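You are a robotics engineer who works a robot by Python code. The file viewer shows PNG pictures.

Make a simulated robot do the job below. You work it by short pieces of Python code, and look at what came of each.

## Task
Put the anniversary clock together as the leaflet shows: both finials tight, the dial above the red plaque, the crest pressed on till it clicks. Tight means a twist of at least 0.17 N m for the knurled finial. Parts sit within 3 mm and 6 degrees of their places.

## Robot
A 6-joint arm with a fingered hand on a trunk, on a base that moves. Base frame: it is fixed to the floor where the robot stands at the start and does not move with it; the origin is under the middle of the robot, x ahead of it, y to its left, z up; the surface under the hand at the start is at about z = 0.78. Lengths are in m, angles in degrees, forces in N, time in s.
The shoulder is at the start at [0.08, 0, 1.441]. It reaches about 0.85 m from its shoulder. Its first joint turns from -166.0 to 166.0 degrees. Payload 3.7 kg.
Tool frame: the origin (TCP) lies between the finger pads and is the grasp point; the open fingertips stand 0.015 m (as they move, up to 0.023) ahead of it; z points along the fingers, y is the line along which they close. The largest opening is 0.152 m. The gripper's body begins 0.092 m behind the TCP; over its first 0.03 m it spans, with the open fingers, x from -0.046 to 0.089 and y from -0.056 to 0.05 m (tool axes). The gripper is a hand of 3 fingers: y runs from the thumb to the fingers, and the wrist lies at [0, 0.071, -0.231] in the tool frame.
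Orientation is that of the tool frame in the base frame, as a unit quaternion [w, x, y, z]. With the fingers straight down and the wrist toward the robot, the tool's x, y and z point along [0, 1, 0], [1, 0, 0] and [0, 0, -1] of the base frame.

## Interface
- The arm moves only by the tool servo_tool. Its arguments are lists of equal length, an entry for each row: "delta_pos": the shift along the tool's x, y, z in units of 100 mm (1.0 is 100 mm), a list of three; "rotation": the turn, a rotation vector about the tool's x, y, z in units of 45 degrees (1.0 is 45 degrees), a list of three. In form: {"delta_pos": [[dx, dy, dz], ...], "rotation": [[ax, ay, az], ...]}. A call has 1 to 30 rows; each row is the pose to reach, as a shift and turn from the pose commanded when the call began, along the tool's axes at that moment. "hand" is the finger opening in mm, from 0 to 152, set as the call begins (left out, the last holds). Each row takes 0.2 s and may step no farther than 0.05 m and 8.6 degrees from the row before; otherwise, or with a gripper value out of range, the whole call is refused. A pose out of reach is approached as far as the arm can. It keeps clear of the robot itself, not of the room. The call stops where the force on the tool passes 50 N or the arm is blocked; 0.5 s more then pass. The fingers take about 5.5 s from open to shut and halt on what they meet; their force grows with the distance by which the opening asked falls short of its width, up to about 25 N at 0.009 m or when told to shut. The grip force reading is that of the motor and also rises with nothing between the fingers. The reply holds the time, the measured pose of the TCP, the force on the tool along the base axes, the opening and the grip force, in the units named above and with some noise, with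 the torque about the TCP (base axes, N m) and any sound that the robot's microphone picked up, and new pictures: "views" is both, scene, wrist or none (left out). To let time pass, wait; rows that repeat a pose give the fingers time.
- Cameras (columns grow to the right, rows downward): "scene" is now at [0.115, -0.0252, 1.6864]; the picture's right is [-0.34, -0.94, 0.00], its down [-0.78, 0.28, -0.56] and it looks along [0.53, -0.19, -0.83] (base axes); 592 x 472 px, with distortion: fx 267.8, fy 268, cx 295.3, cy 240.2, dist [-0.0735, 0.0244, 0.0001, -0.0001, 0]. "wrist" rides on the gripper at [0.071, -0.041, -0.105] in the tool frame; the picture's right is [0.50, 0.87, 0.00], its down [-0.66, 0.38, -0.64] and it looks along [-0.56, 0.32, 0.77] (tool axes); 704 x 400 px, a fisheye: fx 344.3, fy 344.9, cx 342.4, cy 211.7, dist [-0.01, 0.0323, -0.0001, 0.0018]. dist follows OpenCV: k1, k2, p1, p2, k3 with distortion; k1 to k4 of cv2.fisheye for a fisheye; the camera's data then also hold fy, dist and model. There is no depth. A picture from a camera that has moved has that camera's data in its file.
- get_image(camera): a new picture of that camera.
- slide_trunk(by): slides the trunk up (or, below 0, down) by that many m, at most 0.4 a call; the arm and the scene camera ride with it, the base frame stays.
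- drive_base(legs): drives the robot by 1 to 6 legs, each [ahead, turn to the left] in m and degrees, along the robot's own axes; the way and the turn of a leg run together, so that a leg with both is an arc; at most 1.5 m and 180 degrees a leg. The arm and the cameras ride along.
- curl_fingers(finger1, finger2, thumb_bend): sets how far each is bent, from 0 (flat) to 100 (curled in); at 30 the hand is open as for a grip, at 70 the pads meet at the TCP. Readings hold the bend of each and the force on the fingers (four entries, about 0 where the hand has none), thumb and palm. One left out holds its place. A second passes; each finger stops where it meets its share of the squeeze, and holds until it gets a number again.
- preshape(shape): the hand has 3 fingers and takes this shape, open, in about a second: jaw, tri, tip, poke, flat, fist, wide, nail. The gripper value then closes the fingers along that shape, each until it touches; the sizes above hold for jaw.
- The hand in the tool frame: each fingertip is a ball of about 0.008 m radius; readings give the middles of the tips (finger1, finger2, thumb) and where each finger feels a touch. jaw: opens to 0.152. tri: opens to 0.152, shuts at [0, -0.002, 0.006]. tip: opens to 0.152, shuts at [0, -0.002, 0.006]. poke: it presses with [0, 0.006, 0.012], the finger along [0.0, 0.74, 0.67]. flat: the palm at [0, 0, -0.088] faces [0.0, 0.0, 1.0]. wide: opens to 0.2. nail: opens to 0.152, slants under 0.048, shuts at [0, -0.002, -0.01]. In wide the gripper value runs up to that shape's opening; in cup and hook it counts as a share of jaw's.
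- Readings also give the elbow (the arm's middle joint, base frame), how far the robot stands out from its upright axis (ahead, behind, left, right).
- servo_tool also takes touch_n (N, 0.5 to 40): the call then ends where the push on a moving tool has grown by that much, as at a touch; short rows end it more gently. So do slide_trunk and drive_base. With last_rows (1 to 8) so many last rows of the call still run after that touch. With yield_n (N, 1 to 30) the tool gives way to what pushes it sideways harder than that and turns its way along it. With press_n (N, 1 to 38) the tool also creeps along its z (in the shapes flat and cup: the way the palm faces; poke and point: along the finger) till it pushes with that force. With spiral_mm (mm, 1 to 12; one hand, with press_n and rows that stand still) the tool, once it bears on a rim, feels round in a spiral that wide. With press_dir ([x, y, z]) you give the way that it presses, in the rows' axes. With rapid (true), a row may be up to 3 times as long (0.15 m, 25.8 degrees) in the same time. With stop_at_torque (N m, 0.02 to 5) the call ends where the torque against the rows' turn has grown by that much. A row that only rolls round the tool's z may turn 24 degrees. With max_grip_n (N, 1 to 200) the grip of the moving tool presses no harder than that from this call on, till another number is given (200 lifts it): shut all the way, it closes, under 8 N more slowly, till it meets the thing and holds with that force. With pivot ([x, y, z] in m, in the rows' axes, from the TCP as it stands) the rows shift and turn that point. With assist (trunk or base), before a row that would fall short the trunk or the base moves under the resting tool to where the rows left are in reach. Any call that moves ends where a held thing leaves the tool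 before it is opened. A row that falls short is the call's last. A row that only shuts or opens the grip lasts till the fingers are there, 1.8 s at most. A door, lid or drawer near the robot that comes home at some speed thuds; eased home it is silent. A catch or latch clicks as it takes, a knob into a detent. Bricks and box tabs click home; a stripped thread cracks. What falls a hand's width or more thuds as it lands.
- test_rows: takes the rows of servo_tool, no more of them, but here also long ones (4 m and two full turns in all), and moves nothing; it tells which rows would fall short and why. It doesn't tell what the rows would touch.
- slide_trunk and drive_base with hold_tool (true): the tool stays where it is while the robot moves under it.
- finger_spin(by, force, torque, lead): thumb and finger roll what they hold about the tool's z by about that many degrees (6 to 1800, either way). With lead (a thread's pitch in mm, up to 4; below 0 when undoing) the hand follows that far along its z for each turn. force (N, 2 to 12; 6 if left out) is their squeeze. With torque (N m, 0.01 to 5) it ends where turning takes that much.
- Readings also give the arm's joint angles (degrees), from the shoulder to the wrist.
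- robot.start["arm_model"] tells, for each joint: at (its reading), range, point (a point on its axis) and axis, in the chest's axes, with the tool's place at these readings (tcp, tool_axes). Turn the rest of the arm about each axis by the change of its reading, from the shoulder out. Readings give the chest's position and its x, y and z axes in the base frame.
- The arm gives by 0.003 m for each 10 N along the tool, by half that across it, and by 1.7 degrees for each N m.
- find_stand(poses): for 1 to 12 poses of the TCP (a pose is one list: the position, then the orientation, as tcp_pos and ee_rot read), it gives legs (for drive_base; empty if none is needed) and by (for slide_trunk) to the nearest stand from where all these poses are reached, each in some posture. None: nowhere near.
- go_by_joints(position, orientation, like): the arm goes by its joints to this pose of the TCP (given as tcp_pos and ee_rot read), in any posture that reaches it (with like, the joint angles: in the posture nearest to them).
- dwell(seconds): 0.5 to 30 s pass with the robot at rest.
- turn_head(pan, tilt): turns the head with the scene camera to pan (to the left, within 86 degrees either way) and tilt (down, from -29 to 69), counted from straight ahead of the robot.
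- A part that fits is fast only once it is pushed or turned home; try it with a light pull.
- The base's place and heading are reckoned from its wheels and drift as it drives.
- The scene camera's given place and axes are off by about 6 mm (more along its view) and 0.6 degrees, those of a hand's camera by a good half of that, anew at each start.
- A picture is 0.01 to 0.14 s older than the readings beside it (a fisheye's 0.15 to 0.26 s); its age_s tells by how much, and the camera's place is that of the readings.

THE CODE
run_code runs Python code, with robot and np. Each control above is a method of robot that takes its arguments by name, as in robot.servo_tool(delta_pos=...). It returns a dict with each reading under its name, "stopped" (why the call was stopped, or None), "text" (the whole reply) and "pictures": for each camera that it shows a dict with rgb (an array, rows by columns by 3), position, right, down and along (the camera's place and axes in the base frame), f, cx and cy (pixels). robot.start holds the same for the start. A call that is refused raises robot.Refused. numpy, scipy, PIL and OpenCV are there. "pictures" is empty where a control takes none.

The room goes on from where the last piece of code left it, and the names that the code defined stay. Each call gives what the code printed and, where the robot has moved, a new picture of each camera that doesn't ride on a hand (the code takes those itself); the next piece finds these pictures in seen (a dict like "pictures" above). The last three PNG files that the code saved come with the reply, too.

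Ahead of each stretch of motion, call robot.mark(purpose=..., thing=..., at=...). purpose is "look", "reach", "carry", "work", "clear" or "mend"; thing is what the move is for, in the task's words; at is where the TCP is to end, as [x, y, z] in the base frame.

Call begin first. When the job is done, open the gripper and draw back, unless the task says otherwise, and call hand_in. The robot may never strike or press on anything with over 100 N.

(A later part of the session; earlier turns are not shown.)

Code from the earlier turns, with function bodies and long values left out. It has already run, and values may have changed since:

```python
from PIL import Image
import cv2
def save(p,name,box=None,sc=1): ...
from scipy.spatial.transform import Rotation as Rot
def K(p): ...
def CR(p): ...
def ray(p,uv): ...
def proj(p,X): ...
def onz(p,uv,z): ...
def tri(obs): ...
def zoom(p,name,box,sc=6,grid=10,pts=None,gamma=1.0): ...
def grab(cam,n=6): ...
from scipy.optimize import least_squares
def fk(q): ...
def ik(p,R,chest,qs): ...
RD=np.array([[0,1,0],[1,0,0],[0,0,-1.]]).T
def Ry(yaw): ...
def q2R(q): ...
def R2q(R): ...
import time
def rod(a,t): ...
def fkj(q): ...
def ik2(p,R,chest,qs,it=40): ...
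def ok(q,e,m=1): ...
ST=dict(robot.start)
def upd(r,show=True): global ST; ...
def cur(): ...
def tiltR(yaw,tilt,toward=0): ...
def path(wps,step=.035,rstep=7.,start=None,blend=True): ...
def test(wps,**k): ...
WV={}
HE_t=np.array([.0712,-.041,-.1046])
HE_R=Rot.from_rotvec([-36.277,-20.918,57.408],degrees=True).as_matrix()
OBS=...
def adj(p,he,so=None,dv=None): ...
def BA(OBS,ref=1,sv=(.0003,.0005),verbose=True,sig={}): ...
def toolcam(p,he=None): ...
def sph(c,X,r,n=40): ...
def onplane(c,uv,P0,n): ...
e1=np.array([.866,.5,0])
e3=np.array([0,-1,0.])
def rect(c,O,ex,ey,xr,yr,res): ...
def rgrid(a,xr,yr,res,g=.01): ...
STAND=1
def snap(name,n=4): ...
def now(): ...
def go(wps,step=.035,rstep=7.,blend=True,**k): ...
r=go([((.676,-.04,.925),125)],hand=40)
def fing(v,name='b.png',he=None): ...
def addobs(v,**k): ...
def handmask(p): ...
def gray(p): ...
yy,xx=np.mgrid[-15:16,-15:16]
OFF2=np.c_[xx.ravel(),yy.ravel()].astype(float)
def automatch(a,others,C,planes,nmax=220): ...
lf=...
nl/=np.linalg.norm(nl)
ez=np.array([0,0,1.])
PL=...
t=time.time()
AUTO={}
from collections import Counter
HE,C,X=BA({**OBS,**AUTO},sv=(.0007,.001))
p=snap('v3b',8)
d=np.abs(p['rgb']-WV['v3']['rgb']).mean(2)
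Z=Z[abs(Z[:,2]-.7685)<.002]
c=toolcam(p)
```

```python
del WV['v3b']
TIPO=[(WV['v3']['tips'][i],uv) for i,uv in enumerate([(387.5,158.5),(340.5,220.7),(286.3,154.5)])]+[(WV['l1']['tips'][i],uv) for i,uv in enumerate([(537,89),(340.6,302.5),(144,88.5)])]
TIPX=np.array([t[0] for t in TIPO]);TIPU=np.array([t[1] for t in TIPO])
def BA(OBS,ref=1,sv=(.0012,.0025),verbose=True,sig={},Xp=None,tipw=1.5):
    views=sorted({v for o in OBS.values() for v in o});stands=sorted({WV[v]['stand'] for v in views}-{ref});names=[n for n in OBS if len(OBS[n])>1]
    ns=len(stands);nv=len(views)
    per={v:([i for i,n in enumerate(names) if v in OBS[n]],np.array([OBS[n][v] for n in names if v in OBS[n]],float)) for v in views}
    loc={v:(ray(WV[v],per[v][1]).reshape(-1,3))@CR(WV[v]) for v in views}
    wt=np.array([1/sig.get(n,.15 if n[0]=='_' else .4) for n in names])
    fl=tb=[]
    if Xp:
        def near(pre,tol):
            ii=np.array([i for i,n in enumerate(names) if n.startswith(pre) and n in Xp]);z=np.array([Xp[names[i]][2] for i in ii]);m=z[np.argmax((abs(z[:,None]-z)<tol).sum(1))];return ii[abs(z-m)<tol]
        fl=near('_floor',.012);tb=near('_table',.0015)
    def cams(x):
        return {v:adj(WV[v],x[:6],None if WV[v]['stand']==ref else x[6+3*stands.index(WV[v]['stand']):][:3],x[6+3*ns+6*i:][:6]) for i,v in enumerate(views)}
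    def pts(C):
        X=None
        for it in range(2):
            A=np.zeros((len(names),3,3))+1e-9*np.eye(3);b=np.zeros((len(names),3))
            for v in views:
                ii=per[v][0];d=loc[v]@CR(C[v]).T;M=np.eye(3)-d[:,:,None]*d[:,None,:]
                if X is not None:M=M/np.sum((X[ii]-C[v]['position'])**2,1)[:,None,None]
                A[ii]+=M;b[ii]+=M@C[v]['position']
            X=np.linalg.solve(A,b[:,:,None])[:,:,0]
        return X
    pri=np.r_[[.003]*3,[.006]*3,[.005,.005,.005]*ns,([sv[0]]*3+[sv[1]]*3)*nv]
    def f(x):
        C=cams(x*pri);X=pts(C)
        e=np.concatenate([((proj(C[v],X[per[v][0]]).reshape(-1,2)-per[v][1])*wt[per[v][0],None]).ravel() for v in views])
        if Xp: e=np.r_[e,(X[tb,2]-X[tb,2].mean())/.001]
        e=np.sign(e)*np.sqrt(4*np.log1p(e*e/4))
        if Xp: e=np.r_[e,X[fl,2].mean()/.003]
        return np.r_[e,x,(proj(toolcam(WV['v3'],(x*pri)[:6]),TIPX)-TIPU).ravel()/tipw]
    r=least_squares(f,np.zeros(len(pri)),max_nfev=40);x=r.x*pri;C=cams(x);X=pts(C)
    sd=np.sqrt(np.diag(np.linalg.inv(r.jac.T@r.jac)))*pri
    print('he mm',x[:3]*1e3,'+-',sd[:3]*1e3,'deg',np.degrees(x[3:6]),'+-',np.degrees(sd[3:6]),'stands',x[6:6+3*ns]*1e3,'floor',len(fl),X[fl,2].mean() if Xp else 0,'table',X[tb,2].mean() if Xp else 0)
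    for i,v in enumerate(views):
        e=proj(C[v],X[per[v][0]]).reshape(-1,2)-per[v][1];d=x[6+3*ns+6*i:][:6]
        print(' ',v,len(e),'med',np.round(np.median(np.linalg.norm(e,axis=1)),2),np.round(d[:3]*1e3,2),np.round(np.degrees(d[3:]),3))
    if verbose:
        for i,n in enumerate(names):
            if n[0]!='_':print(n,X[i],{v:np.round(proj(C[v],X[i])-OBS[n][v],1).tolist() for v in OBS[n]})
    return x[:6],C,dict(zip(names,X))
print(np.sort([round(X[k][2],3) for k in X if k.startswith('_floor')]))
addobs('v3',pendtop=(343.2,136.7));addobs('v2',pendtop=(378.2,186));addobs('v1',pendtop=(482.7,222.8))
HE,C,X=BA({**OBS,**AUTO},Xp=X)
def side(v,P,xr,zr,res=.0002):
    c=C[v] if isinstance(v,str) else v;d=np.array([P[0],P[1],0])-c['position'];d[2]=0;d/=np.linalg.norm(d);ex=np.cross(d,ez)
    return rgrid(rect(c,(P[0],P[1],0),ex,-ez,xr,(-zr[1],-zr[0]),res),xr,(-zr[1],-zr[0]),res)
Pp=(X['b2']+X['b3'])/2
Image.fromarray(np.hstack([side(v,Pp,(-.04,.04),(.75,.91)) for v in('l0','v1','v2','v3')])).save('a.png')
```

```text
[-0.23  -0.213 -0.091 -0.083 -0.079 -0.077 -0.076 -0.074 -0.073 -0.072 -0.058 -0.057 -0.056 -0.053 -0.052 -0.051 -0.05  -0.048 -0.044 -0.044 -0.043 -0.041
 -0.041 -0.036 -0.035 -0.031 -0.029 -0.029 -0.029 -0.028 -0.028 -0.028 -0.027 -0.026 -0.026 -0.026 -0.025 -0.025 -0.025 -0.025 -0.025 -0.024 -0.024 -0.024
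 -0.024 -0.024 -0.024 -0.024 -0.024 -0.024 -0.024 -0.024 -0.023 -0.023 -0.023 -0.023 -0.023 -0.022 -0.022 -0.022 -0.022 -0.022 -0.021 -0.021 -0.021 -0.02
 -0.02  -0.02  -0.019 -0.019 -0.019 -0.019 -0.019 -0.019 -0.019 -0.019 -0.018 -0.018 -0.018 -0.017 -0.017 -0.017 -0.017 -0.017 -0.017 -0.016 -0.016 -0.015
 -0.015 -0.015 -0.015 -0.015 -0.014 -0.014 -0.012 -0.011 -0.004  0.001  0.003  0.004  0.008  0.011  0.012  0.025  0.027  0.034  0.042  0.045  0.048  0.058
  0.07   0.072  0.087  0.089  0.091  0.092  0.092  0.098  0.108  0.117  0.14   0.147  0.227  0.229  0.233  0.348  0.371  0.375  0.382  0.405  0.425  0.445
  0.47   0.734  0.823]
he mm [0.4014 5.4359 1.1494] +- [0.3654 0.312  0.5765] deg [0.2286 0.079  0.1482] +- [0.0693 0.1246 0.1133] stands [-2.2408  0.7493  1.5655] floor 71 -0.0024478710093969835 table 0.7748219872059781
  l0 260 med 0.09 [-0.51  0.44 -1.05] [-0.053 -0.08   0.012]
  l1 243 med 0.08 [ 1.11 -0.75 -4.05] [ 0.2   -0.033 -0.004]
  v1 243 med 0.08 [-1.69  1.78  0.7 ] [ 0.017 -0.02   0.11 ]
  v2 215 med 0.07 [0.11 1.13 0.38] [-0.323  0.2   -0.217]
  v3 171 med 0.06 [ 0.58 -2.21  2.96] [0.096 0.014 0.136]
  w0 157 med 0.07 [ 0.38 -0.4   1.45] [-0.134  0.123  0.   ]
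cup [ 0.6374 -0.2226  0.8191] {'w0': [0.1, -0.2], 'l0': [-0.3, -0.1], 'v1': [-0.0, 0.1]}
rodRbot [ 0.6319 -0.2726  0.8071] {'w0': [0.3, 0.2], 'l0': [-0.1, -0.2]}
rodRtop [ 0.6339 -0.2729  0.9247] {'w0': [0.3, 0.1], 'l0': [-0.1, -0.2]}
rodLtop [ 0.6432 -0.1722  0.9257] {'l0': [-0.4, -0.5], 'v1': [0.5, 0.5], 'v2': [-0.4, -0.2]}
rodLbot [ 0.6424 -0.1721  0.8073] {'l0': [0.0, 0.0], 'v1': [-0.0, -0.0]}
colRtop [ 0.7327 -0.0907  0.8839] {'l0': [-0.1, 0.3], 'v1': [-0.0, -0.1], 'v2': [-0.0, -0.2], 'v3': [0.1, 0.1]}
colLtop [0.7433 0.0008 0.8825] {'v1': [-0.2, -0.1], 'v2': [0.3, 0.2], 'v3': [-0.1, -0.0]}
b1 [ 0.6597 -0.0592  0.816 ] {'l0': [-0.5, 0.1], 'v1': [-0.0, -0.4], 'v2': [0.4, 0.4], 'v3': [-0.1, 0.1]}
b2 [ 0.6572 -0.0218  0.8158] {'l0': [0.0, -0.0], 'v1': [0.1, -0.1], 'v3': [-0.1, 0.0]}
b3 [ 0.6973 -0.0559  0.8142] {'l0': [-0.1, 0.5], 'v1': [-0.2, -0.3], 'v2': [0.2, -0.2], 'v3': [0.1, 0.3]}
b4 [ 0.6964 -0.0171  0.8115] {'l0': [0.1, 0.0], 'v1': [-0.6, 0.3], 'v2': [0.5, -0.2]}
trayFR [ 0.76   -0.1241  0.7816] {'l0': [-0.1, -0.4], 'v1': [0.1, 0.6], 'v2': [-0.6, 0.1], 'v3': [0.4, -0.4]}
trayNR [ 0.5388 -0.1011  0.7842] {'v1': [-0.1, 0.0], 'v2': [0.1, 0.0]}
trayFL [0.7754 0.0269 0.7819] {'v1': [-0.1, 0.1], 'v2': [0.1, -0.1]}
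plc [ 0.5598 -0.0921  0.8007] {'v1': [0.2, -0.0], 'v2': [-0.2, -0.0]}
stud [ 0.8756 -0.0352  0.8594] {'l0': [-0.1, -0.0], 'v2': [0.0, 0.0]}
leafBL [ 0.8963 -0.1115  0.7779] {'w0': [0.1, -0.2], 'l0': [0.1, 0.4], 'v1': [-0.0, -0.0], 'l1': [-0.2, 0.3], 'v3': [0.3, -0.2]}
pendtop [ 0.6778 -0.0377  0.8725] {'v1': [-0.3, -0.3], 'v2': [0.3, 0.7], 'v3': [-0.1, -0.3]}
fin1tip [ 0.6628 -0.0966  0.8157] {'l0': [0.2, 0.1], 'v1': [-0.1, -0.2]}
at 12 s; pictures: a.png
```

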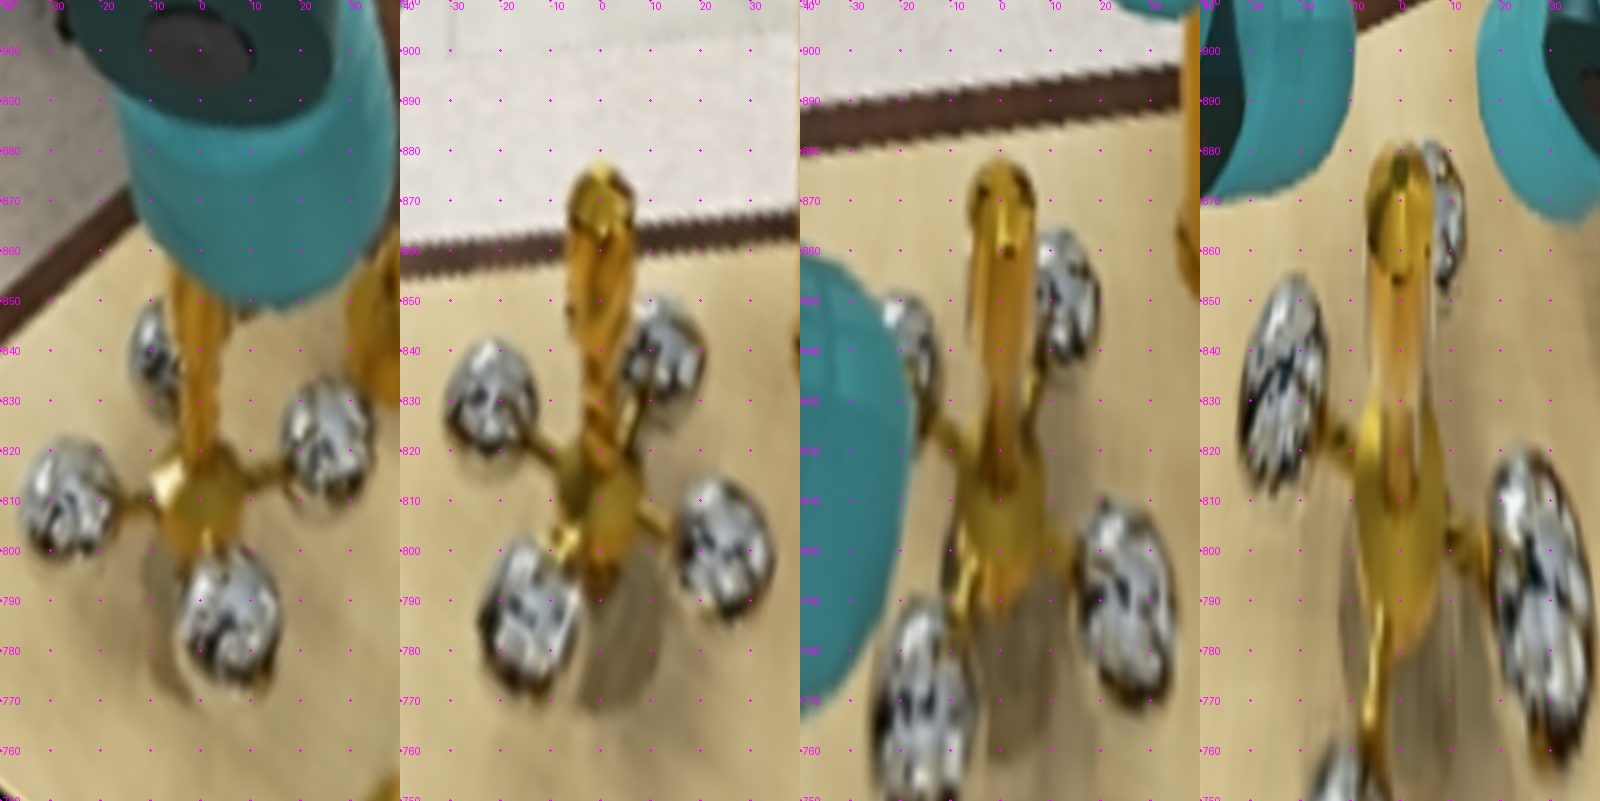

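```python
CMD=(np.array([.6765,-.0405,.9247]),Ry(125.1))
def rows(wps,step=.035,rstep=7.,blend=True,settle=2):
    d=path(wps,step,rstep,start=CMD,blend=blend)
    if settle:
        P=np.vstack([np.zeros(3),d['delta_pos']]);Q=np.vstack([np.zeros(3),d['rotation']])
        d['delta_pos']=P[1:-1].tolist()+[(P[-1]*.8+P[-2]*.2).tolist()]+[P[-1].tolist()]*settle
        d['rotation']=Q[1:-1].tolist()+[(Q[-1]*.8+Q[-2]*.2).tolist()]+[Q[-1].tolist()]*settle
    return d
def go(wps,step=.035,rstep=7.,blend=True,settle=2,**k):
    global CMD
    d=rows(wps,step,rstep,blend,settle);r=upd(robot.servo_tool(**d,**k))
    CMD=(CMD[0]+CMD[1]@np.array(d['delta_pos'][-1])*.1,CMD[1]@Rot.from_rotvec(np.array(d['rotation'][-1])*np.pi/4).as_matrix())
    if r['stopped'] or 'press_n' in k or 'yield_n' in k: print('  (commanded pose unsure)')
    print('  cmd',CMD[0],'read-cmd',(cur()[0]-CMD[0])*1e3,'cam-cmd',(now()[0]-CMD[0])*1e3)
    return r
def test(wps,**k):
    r=robot.test_rows(**path(wps,start=CMD,**k));print(r['text'].split('\nfingertips')[0][:600]);return r['text'].startswith('every')
def hs(): print('tips',ST['fingertips'],'ff',ST['finger forces'],'bend',ST['bend'])
r=go([((.6763,-.0372,.861),125)],step=.02,hand=44);hs()
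p=snap('v4')
def ax_overlay(p,name,box=(220,0,470,280),sc=4,cen=(0,-.002)):
    c=toolcam(p);zoom(c,name,box,sc,pts=np.vstack([sph(c,t,.0095) for t in p['tips']]+[proj(c,[(cen[0],cen[1],z) for z in np.arange(-.02,.121,.01)])]))
ax_overlay(p,'a.png',(220,50,470,280),5);save(p,'b.png',None,2)
```

```text
t 13.2 p [0.6772, -0.0388, 0.8614] yaw/tilt [125.2  -0.1  -0.3] F [-0.5, -0.2, 0.5] T [-0.01, 0.01, -0.04] w 0.0441 gf 0.1 q [-2.9, 14.5, 0.0, 76.9, -35.3, -71.1, -116.7] chz 1.4414  
    joints allow a turn about the tool's z of : [300.0, -40.0]
  cmd [ 0.6763 -0.0372  0.861 ] read-cmd [ 0.9 -1.6  0.4] cam-cmd [-0.5555 -1.1643 -1.3619]
tips [[0.0255, 0.015, 0.0061], [-0.0264, 0.0151, 0.0067], [0.0003, -0.0308, 0.0068]] ff [0.0, 0.0, 0.0, 0.1, 0.0, 0.0] bend [59.0, 59.0, 59.0]
v4 tcp(cam) [ 0.6757 -0.0384  0.8596] [125.18   0.02  -0.27]
at 13 s; pictures: scene, a.png, b.png
```

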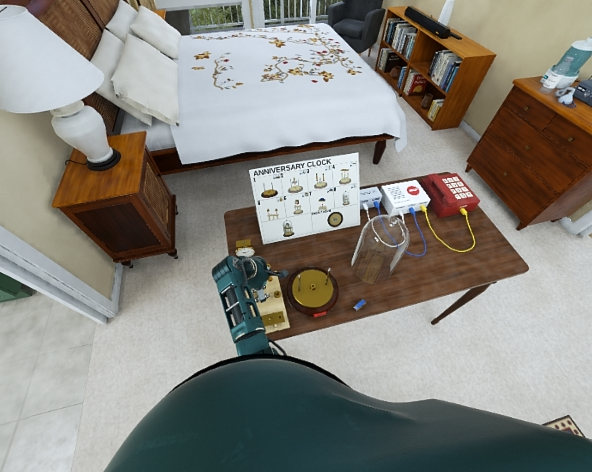

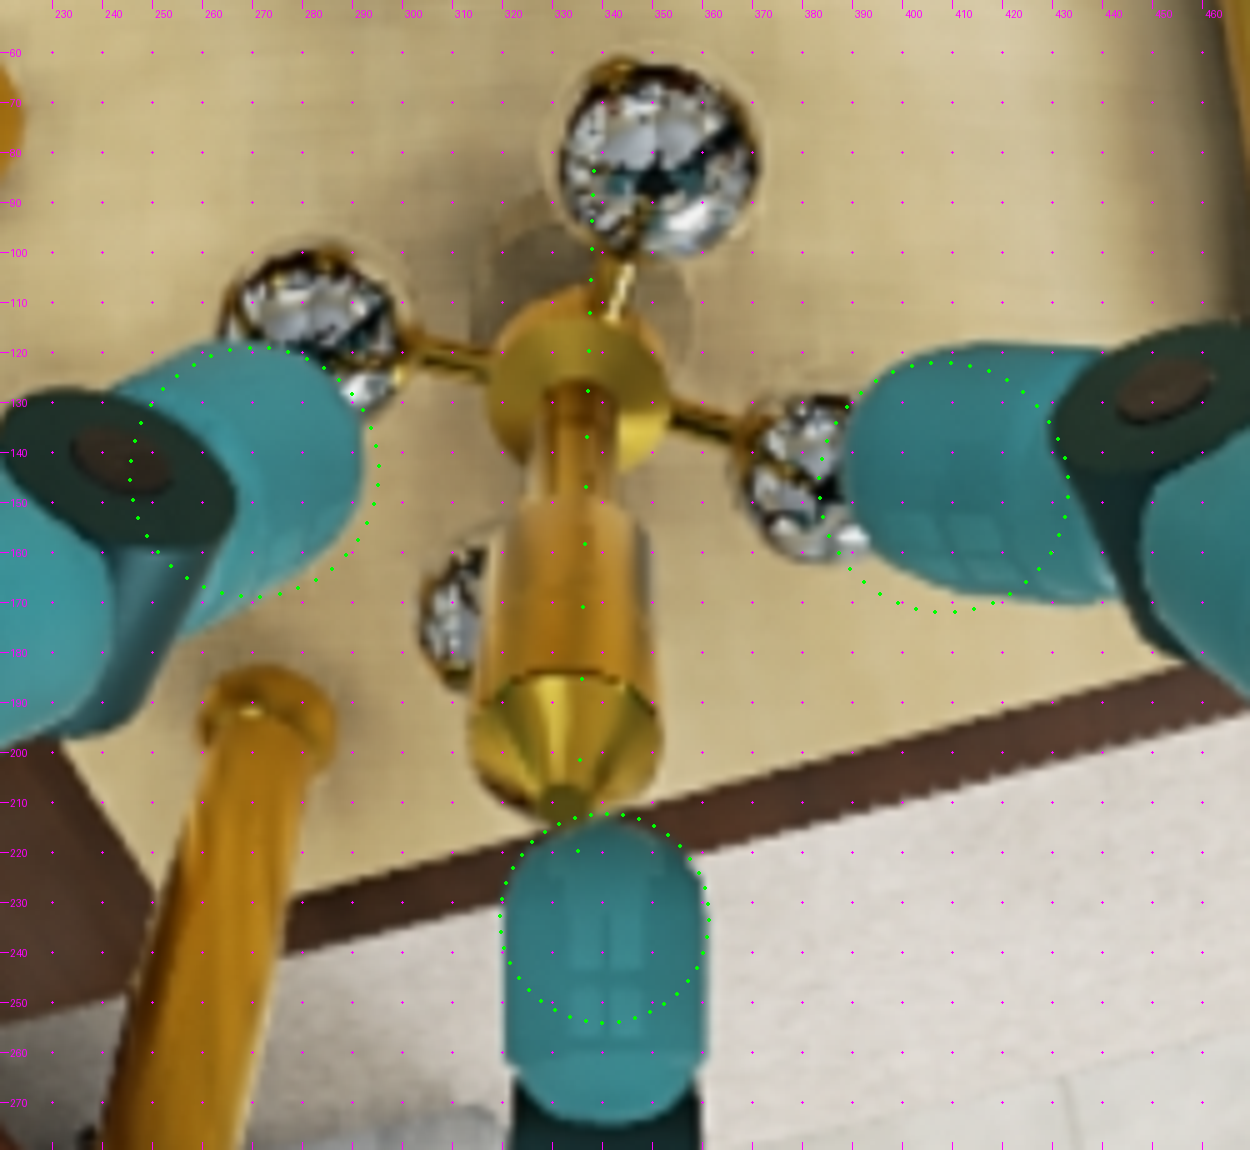

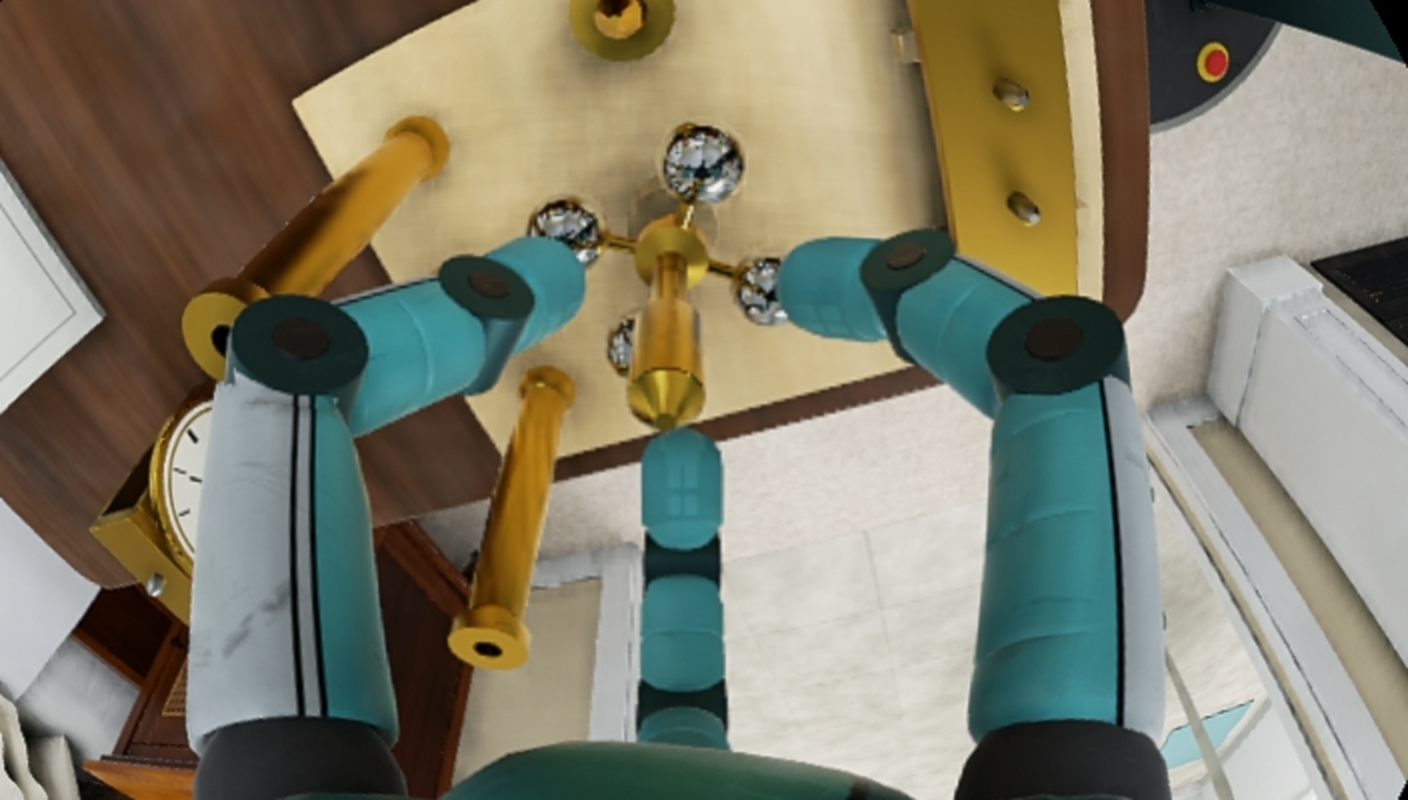

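```python
addobs('v4',pendtop=(332.5,210.7),b1=(351.3,81.6),b2=(385,145),b3=(282,116.5),colLtop=(243.5,324.3),trayFR=(146,50.5),leafBL=(52.5,157.5),stud=(77,293.5))
def rematch(vs):
    global AUTO
    for v in vs:
        if v not in C: C[v]=adj(WV[v],HE)
    AUTO={}
    for a in C: AUTO.update(automatch(a,[b for b in C if b!=a],C,PL))
    print(len(AUTO))
Z=np.array([X[k] for k in X if k.startswith('_leaf')])
for it in range(4):
    m=Z.mean(0);nl=np.linalg.svd(Z-m)[2][2];d=abs((Z-m)@nl);Z=Z[d<max(np.percentile(d,80),.001)]
PL['leaf']=(m,nl,PL['leaf'][2])
rematch(['v4']);HE,C,X=BA({**OBS,**AUTO},verbose=False);HE,C,X=BA({**OBS,**AUTO},Xp=X)
def toolpose(c):
    t=toolcam(c);R=CR(c)@CR(t).T;return c['position']-R@t['position'],R
def eul(R): return np.round(Rot.from_matrix(R@RD.T).as_euler('zyx',degrees=True),2)
for v in C: tp,tR=toolpose(C[v]);print(v,tp,eul(tR))
tp,tR=toolpose(C['v4'])
print('top in tool',tR.T@(X['pendtop']-tp),'balls',tR.T@((X['b2']+X['b3'])/2-tp))
```

```text
591
he mm [0.3976 5.2466 1.2756] +- [0.3568 0.316  0.5801] deg [0.1489 0.0667 0.148 ] +- [0.0736 0.1207 0.1161] stands [-3.0916  0.1552  1.1745] floor 0 0 table 0
  l0 273 med 0.08 [-0.62  0.77 -1.44] [-0.023 -0.12   0.01 ]
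  l1 263 med 0.08 [ 0.8  -1.22 -3.91] [ 0.226 -0.048 -0.04 ]
  v1 288 med 0.08 [-1.89  0.97  0.77] [-0.014 -0.052  0.085]
  v2 287 med 0.07 [0.02 0.67 0.43] [-0.374  0.139 -0.245]
  v3 277 med 0.07 [ 0.75 -2.43  2.73] [ 0.054 -0.037  0.105]
  v4 214 med 0.06 [ 0.45  2.   -0.6 ] [0.126 0.007 0.128]
  w0 181 med 0.06 [ 0.45 -0.76  2.02] [-0.034  0.112 -0.   ]
he mm [0.3807 5.3436 1.1383] +- [0.3526 0.3061 0.5718] deg [0.1882 0.087  0.1315] +- [0.0647 0.1183 0.1107] stands [-1.7225  0.6831  1.2061] floor 145 -0.002387350331135033 table 0.7758873572485652
  l0 273 med 0.09 [-0.55  0.33 -1.26] [-0.049 -0.091  0.012]
  l1 263 med 0.08 [ 1.09 -0.97 -4.06] [ 0.197 -0.037 -0.042]
  v1 288 med 0.08 [-1.77  1.64  0.77] [-0.02  -0.031  0.084]
  v2 287 med 0.07 [-0.06  0.72  0.48] [-0.371  0.172 -0.246]
  v3 277 med 0.07 [ 0.61 -2.88  3.07] [ 0.056 -0.006  0.105]
  v4 214 med 0.06 [0.25 1.45 0.17] [0.129 0.038 0.129]
  w0 181 med 0.06 [ 0.45 -0.29  1.21] [-0.102  0.106 -0.008]
cup [ 0.6375 -0.223   0.8198] {'w0': [0.1, -0.2], 'l0': [-0.2, -0.1], 'v1': [-0.0, 0.1]}
rodRbot [ 0.632  -0.2729  0.8079] {'w0': [0.3, 0.1], 'l0': [-0.1, -0.2]}
rodRtop [ 0.6339 -0.2731  0.9251] {'w0': [0.2, 0.1], 'l0': [-0.1, -0.2]}
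rodLtop [ 0.6432 -0.1727  0.9262] {'l0': [-0.4, -0.5], 'v1': [0.5, 0.4], 'v2': [-0.4, -0.1]}
rodLbot [ 0.6425 -0.1726  0.8081] {'l0': [0.0, 0.0], 'v1': [-0.0, -0.0]}
colRtop [ 0.7324 -0.0915  0.8846] {'l0': [-0.2, 0.4], 'v1': [-0.0, -0.1], 'v2': [-0.0, -0.2], 'v3': [0.2, 0.1]}
colLtop [ 0.7423 -0.0013  0.8846] {'v1': [0.1, 0.1], 'v2': [0.5, 0.3], 'v3': [-0.2, 0.2], 'v4': [-0.2, -0.4]}
b1 [ 0.6597 -0.06    0.8167] {'l0': [-0.5, 0.1], 'v1': [-0.0, -0.4], 'v2': [0.4, 0.4], 'v3': [0.1, 0.3], 'v4': [-0.2, -0.1]}
b2 [ 0.6576 -0.0227  0.8164] {'l0': [-0.0, 0.1], 'v1': [-0.1, 0.1], 'v3': [-0.3, 0.3], 'v4': [0.4, -0.2]}
b3 [ 0.6971 -0.0574  0.8155] {'l0': [-0.4, 0.6], 'v1': [-0.2, -0.5], 'v2': [0.1, -0.6], 'v3': [0.1, -0.2], 'v4': [0.2, 0.7]}
b4 [ 0.6963 -0.0181  0.8122] {'l0': [0.1, 0.1], 'v1': [-0.6, 0.3], 'v2': [0.5, -0.1]}
trayFR [ 0.7601 -0.1246  0.7817] {'l0': [-0.0, -0.7], 'v1': [0.1, 0.4], 'v2': [-0.5, 0.2], 'v3': [0.8, -0.2], 'v4': [-0.4, -0.1]}
trayNR [ 0.5392 -0.1019  0.785 ] {'v1': [-0.1, 0.0], 'v2': [0.1, 0.0]}
trayFL [0.7751 0.0257 0.7829] {'v1': [-0.1, 0.1], 'v2': [0.1, -0.1]}
plc [ 0.5601 -0.093   0.8015] {'v1': [0.2, -0.0], 'v2': [-0.2, -0.0]}
stud [ 0.8742 -0.0365  0.861 ] {'l0': [-0.0, 0.2], 'v2': [0.1, 0.2], 'v4': [-0.0, -0.2]}
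leafBL [ 0.8957 -0.1124  0.7789] {'w0': [-0.0, -0.2], 'l0': [0.0, 0.3], 'v1': [-0.0, -0.1], 'l1': [-0.2, 0.2], 'v3': [0.4, -0.3], 'v4': [-0.1, 0.4]}
pendtop [ 0.6774 -0.0398  0.8761] {'v1': [0.4, 0.8], 'v2': [0.7, 1.6], 'v3': [-0.0, 0.3], 'v4': [-0.4, -1.2]}
fin1tip [ 0.6628 -0.0973  0.8164] {'l0': [0.2, 0.1], 'v1': [-0.1, -0.2]}
l0 [ 0.5471 -0.2381  1.0694] [ 51.09 -24.98  -4.03]
l1 [ 0.724  -0.2391  1.0673] [ 51.05 -24.9   -3.91]
v1 [ 0.6803 -0.2303  0.9994] [104.82   0.08   0.43]
v2 [ 0.6762 -0.1194  0.9804] [128.     0.17  -0.42]
v3 [ 0.6763 -0.0452  0.9287] [125.35   0.06  -0.31]
v4 [ 0.6758 -0.0366  0.8599] [125.31   0.05  -0.14]
w0 [ 0.4534 -0.4053  1.0965] [ 0.06 -0.32 -0.52]
top in tool [ 0.0006 -0.0036 -0.0161] balls [ 0.0006 -0.0037  0.0441]
at 13 s; pictures: none, as the robot has not moved
```

```python
CMD=(np.array([.676,-.037,.8603]),CMD[1])
r=go([(CMD[0]+CMD[1]@[.0006,-.0014,0],None)],hand=0,max_grip_n=12,settle=3);hs();print(r['text'])
p=snap('g1');ax_overlay(p,'a.png',(220,50,470,280),5)
```

```text
t 14.5 p [0.6786, -0.0395, 0.8613] yaw/tilt [125.3  -0.1  -0.3] F [-0.2, -0.7, -0.6] T [-0.01, -0.01, -0.02] w 0.0186 gf 0.0 q [-2.9, 14.7, 0.0, 76.6, -35.3, -71.0, -116.7] chz 1.4414  
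    mean force : [0.26, -0.35, -0.09]
    joints allow a turn about the tool's z of : [300.0, -40.0]
  cmd [ 0.6763 -0.0385  0.8603] read-cmd [ 2.2885 -1.009   1.    ] cam-cmd [ 1.263  -1.3251 -0.2885]
tips [[0.0163, 0.009, 0.0056], [-0.0162, 0.0091, 0.0057], [-0.0002, -0.016, 0.0064]] ff [0.0, 0.0, 0.1, 0.0, 0.0, 0.1] bend [65.0, 65.0, 66.0]
time_s: 14.5
tcp_pos: [0.6786, -0.0395, 0.8613]
ee_rot: [0.0, -0.303, 0.953, -0.003]
contact_force: [-0.2, -0.7, -0.6]
mean force: [0.26, -0.35, -0.09]
torque: [-0.01, -0.01, -0.02]
gripper_width: 0.0186
gripper_force: 0.0
shape: jaw
bend: [65.0, 65.0, 66.0]
finger forces: [0.0, 0.0, 0.1, 0.0, 0.0, 0.1]
fingertips: [[0.0163, 0.009, 0.0056], [-0.0162, 0.0091, 0.0057], [-0.0002, -0.016, 0.0064]]
joint angles: [-2.9, 14.7, 0.0, 76.6, -35.3, -71.0, -116.7]
elbow: [0.3757, 0.0059, 1.12]
joints allow a turn about the tool's z of: [300.0, -40.0]
trunk travel left (down, up): [-0.802, 0.038]
robot x, y, heading: [0.1769, -0.0019, 0.0]
stands out: [0.555, 0.268, 0.304, 0.304]
chest position: [0.1753, -0.0003, 1.4414]
chest axes: [[1.0, 0.0004, -0.0001], [-0.0004, 1.0, 0.0], [0.0001, 0.0, 1.0]]
head pan, tilt: [-19.8, 55.2]
g1 tcp(cam) [ 0.6776 -0.0398  0.86  ] [125.21  -0.02  -0.31]
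at 15 s; pictures: scene, a.png
```

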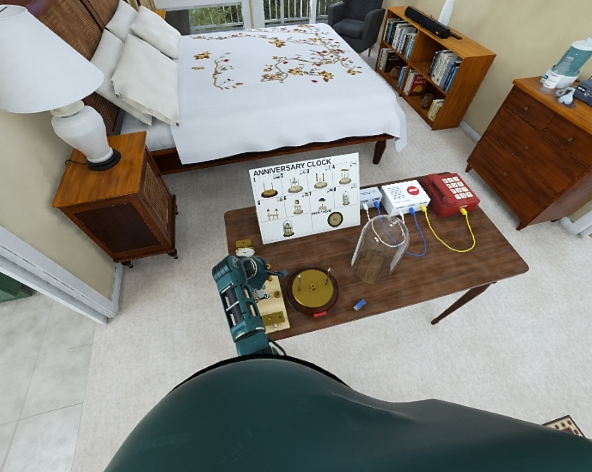

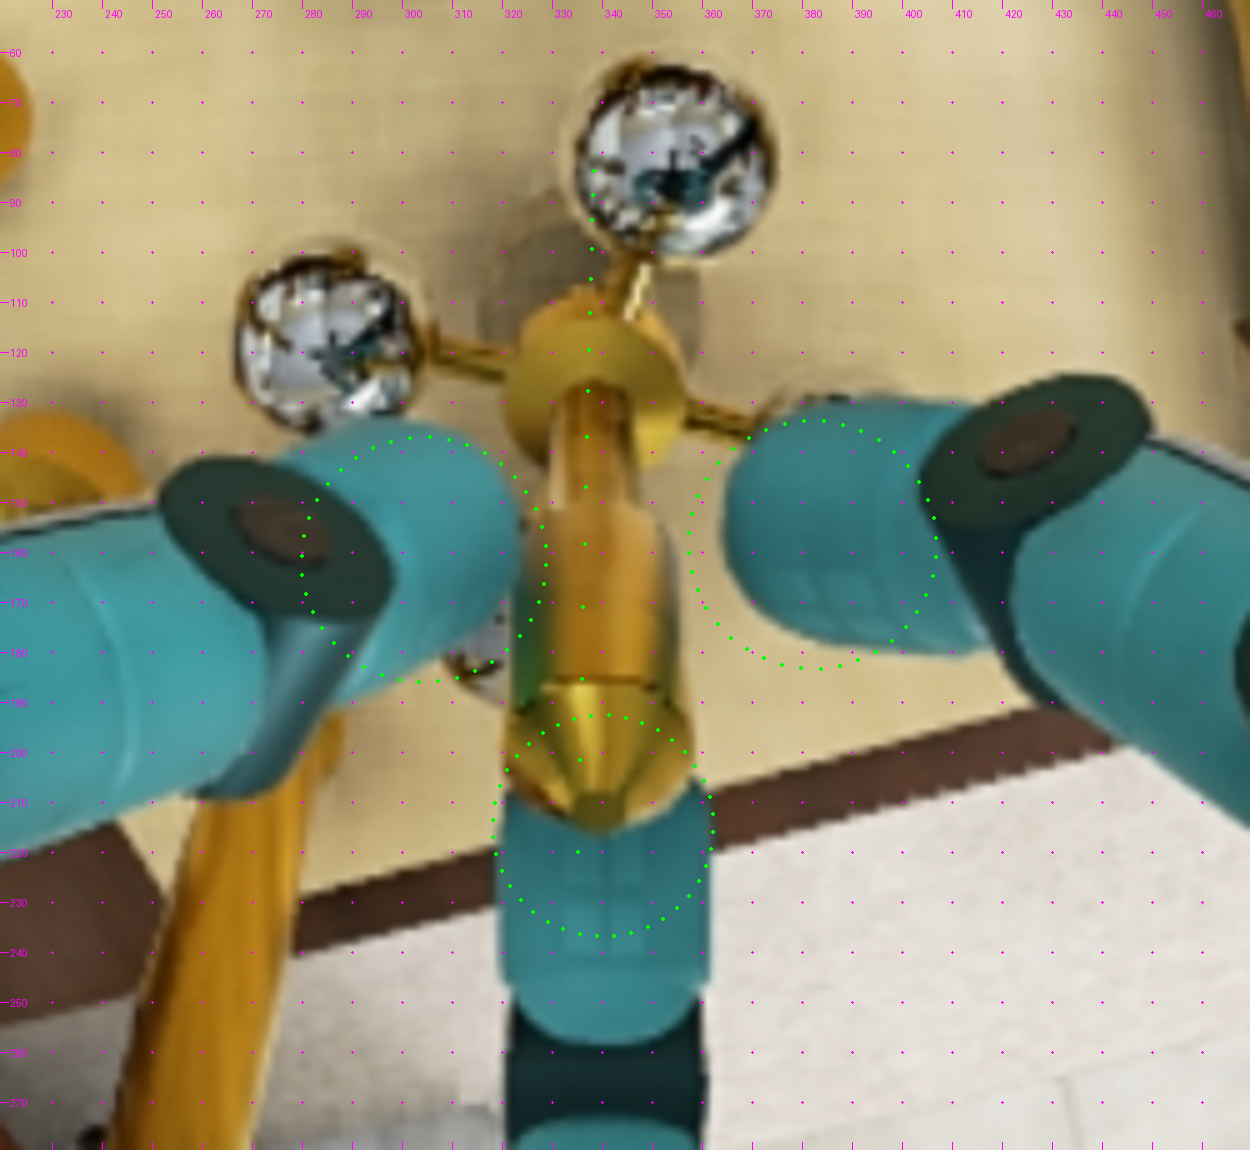

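```python
def grip(w,**k):
    r=upd(robot.servo_tool(delta_pos=[[0,0,0]],rotation=[[0,0,0]],hand=w,**k));hs();return r
r=grip(0)
p=snap('g1');ax_overlay(p,'a.png',(220,50,470,280),5,cen=(0,0))
```

```text
t 15.3 p [0.6785, -0.0396, 0.8609] yaw/tilt [125.3  -0.1  -0.3] F [0.2, 0.2, 0.8] T [-0.03, 0.01, 0.0] w 0.0108 gf 8.7 q [-2.9, 14.7, 0.0, 76.6, -35.3, -71.0, -116.7] chz 1.4414  
    mean force : [0.06, -0.1, 0.3]
    touch : [[0.0068, 0.0055, 0.0055], [-0.0063, 0.0041, 0.0051], [-0.0005, -0.0061, 0.0056]]
    joints allow a turn about the tool's z of : [300.0, -40.0]
tips [[0.0115, 0.0071, 0.0061], [-0.0108, 0.0055, 0.0056], [-0.0001, -0.0114, 0.0049]] ff [7.3, 6.1, 0.0, 0.0, 6.5, 0.1] bend [67.0, 68.0, 67.0]
g1 tcp(cam) [ 0.6774 -0.0398  0.8596] [125.21   0.03  -0.31]
at 15 s; pictures: scene, a.png
```

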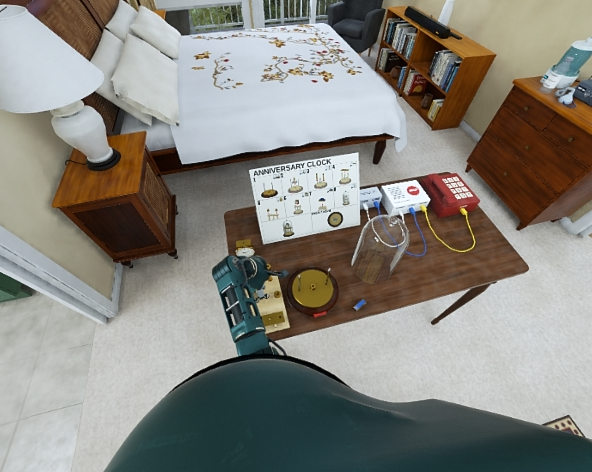

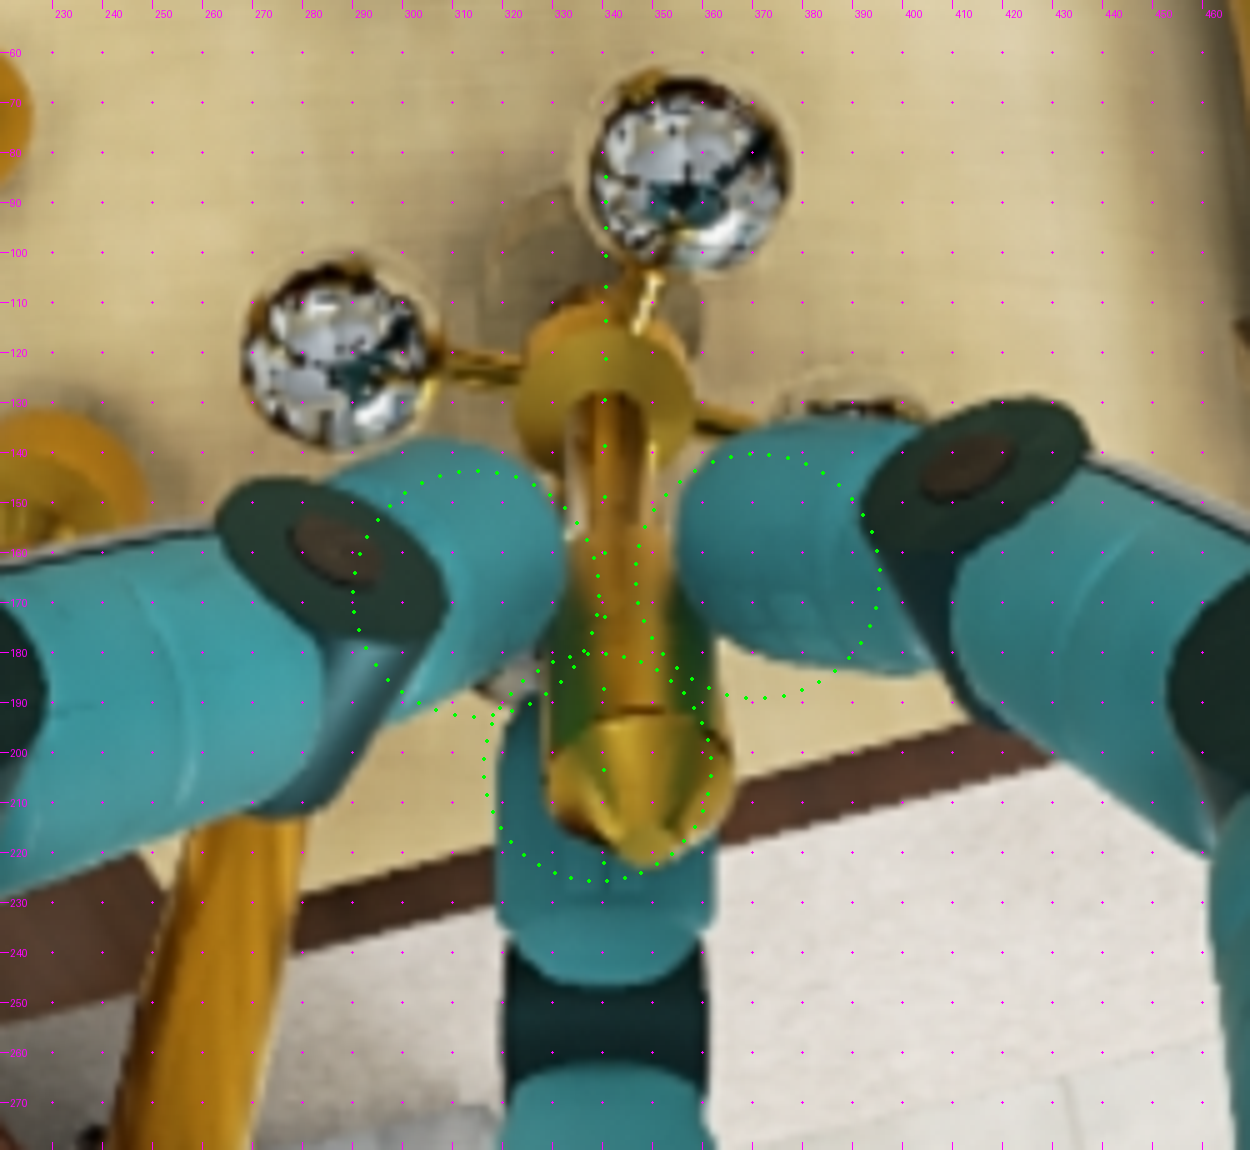

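```python
def intool(p,uv,z): return onplane(toolcam(p),uv,(0,0,z),ez)
def align(Rt,axis_tool):
    a=Rt@(np.array(axis_tool)/np.linalg.norm(axis_tool));v=np.cross(a,-ez);return Rot.from_rotvec(v).as_matrix()@Rt
for nm,top,b1,b3 in[('v4',(332.5,210.7),(351.3,81.6),(282,116.5)),('g1',(349.2,218),(357.3,84.2),(287,120.8))]:
    print(nm,intool(p,top,-.0155),intool(p,b1,.044),intool(p,b3,.044))
CUP=np.array([.6377,-.2229,.820])
pin=np.array([0,-.0025,.075]);Rp=align(Ry(116),(0,-.047,1))
tgt=CUP+[0,0,.012]-Rp@pin
robot.mark(purpose='carry',thing='pendulum',at=[.637,-.221,.885])
c0=CMD[0].copy()
W=[(c0+[0,0,.012],None),(c0+[0,0,.04],None),(c0+[0,-.01,.13],None),((.655,-.14,1.025),120),((tgt[0],tgt[1],1.01),Rp),(tgt+[0,0,.03],None),(tgt,None)]
if test(W):
    r=go(W,step=.018);hs()
    p=snap('p1');ax_overlay(p,'a.png',(220,20,470,250),5,cen=(0,0));save(p,'b.png',None,2)
```

```text
v4 [-0.0003 -0.003  -0.0155] [ 0.0263 -0.0095  0.044 ] [-0.005  -0.0295  0.044 ]
g1 [-0.0003  0.0038 -0.0155] [ 0.0266 -0.0065  0.044 ] [-0.0059 -0.0264  0.044 ]
every row is in reach
t 21.1 p [0.6389, -0.2244, 0.9076] yaw/tilt [115.9   1.    2. ] F [-0.4, 0.2, -1.9] T [0.0, 0.05, 0.0] w 0.0108 gf 11.9 q [25.3, 16.9, 0.0, 84.1, -24.0, -71.6, -139.5] chz 1.4414  
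    touch : [[0.0079, 0.0054, 0.0058], [-0.0063, 0.0035, 0.0052], [0.0011, -0.006, 0.0062]]
    joints allow a turn about the tool's z of : [170.0, -20.0]
  cmd [ 0.6381 -0.2238  0.907 ] read-cmd [ 0.7517 -0.5809  0.5653] cam-cmd [ 0.5963 -1.628   0.1526]
tips [[0.0115, 0.0071, 0.0061], [-0.0108, 0.0055, 0.0056], [-0.0002, -0.0106, 0.005]] ff [11.2, 9.3, 0.0, 0.0, 10.4, 0.1] bend [67.0, 68.0, 68.0]
p1 tcp(cam) [ 0.6387 -0.2254  0.9072] [115.79   1.05   2.07]
at 21 s; pictures: scene, a.png, b.png
```

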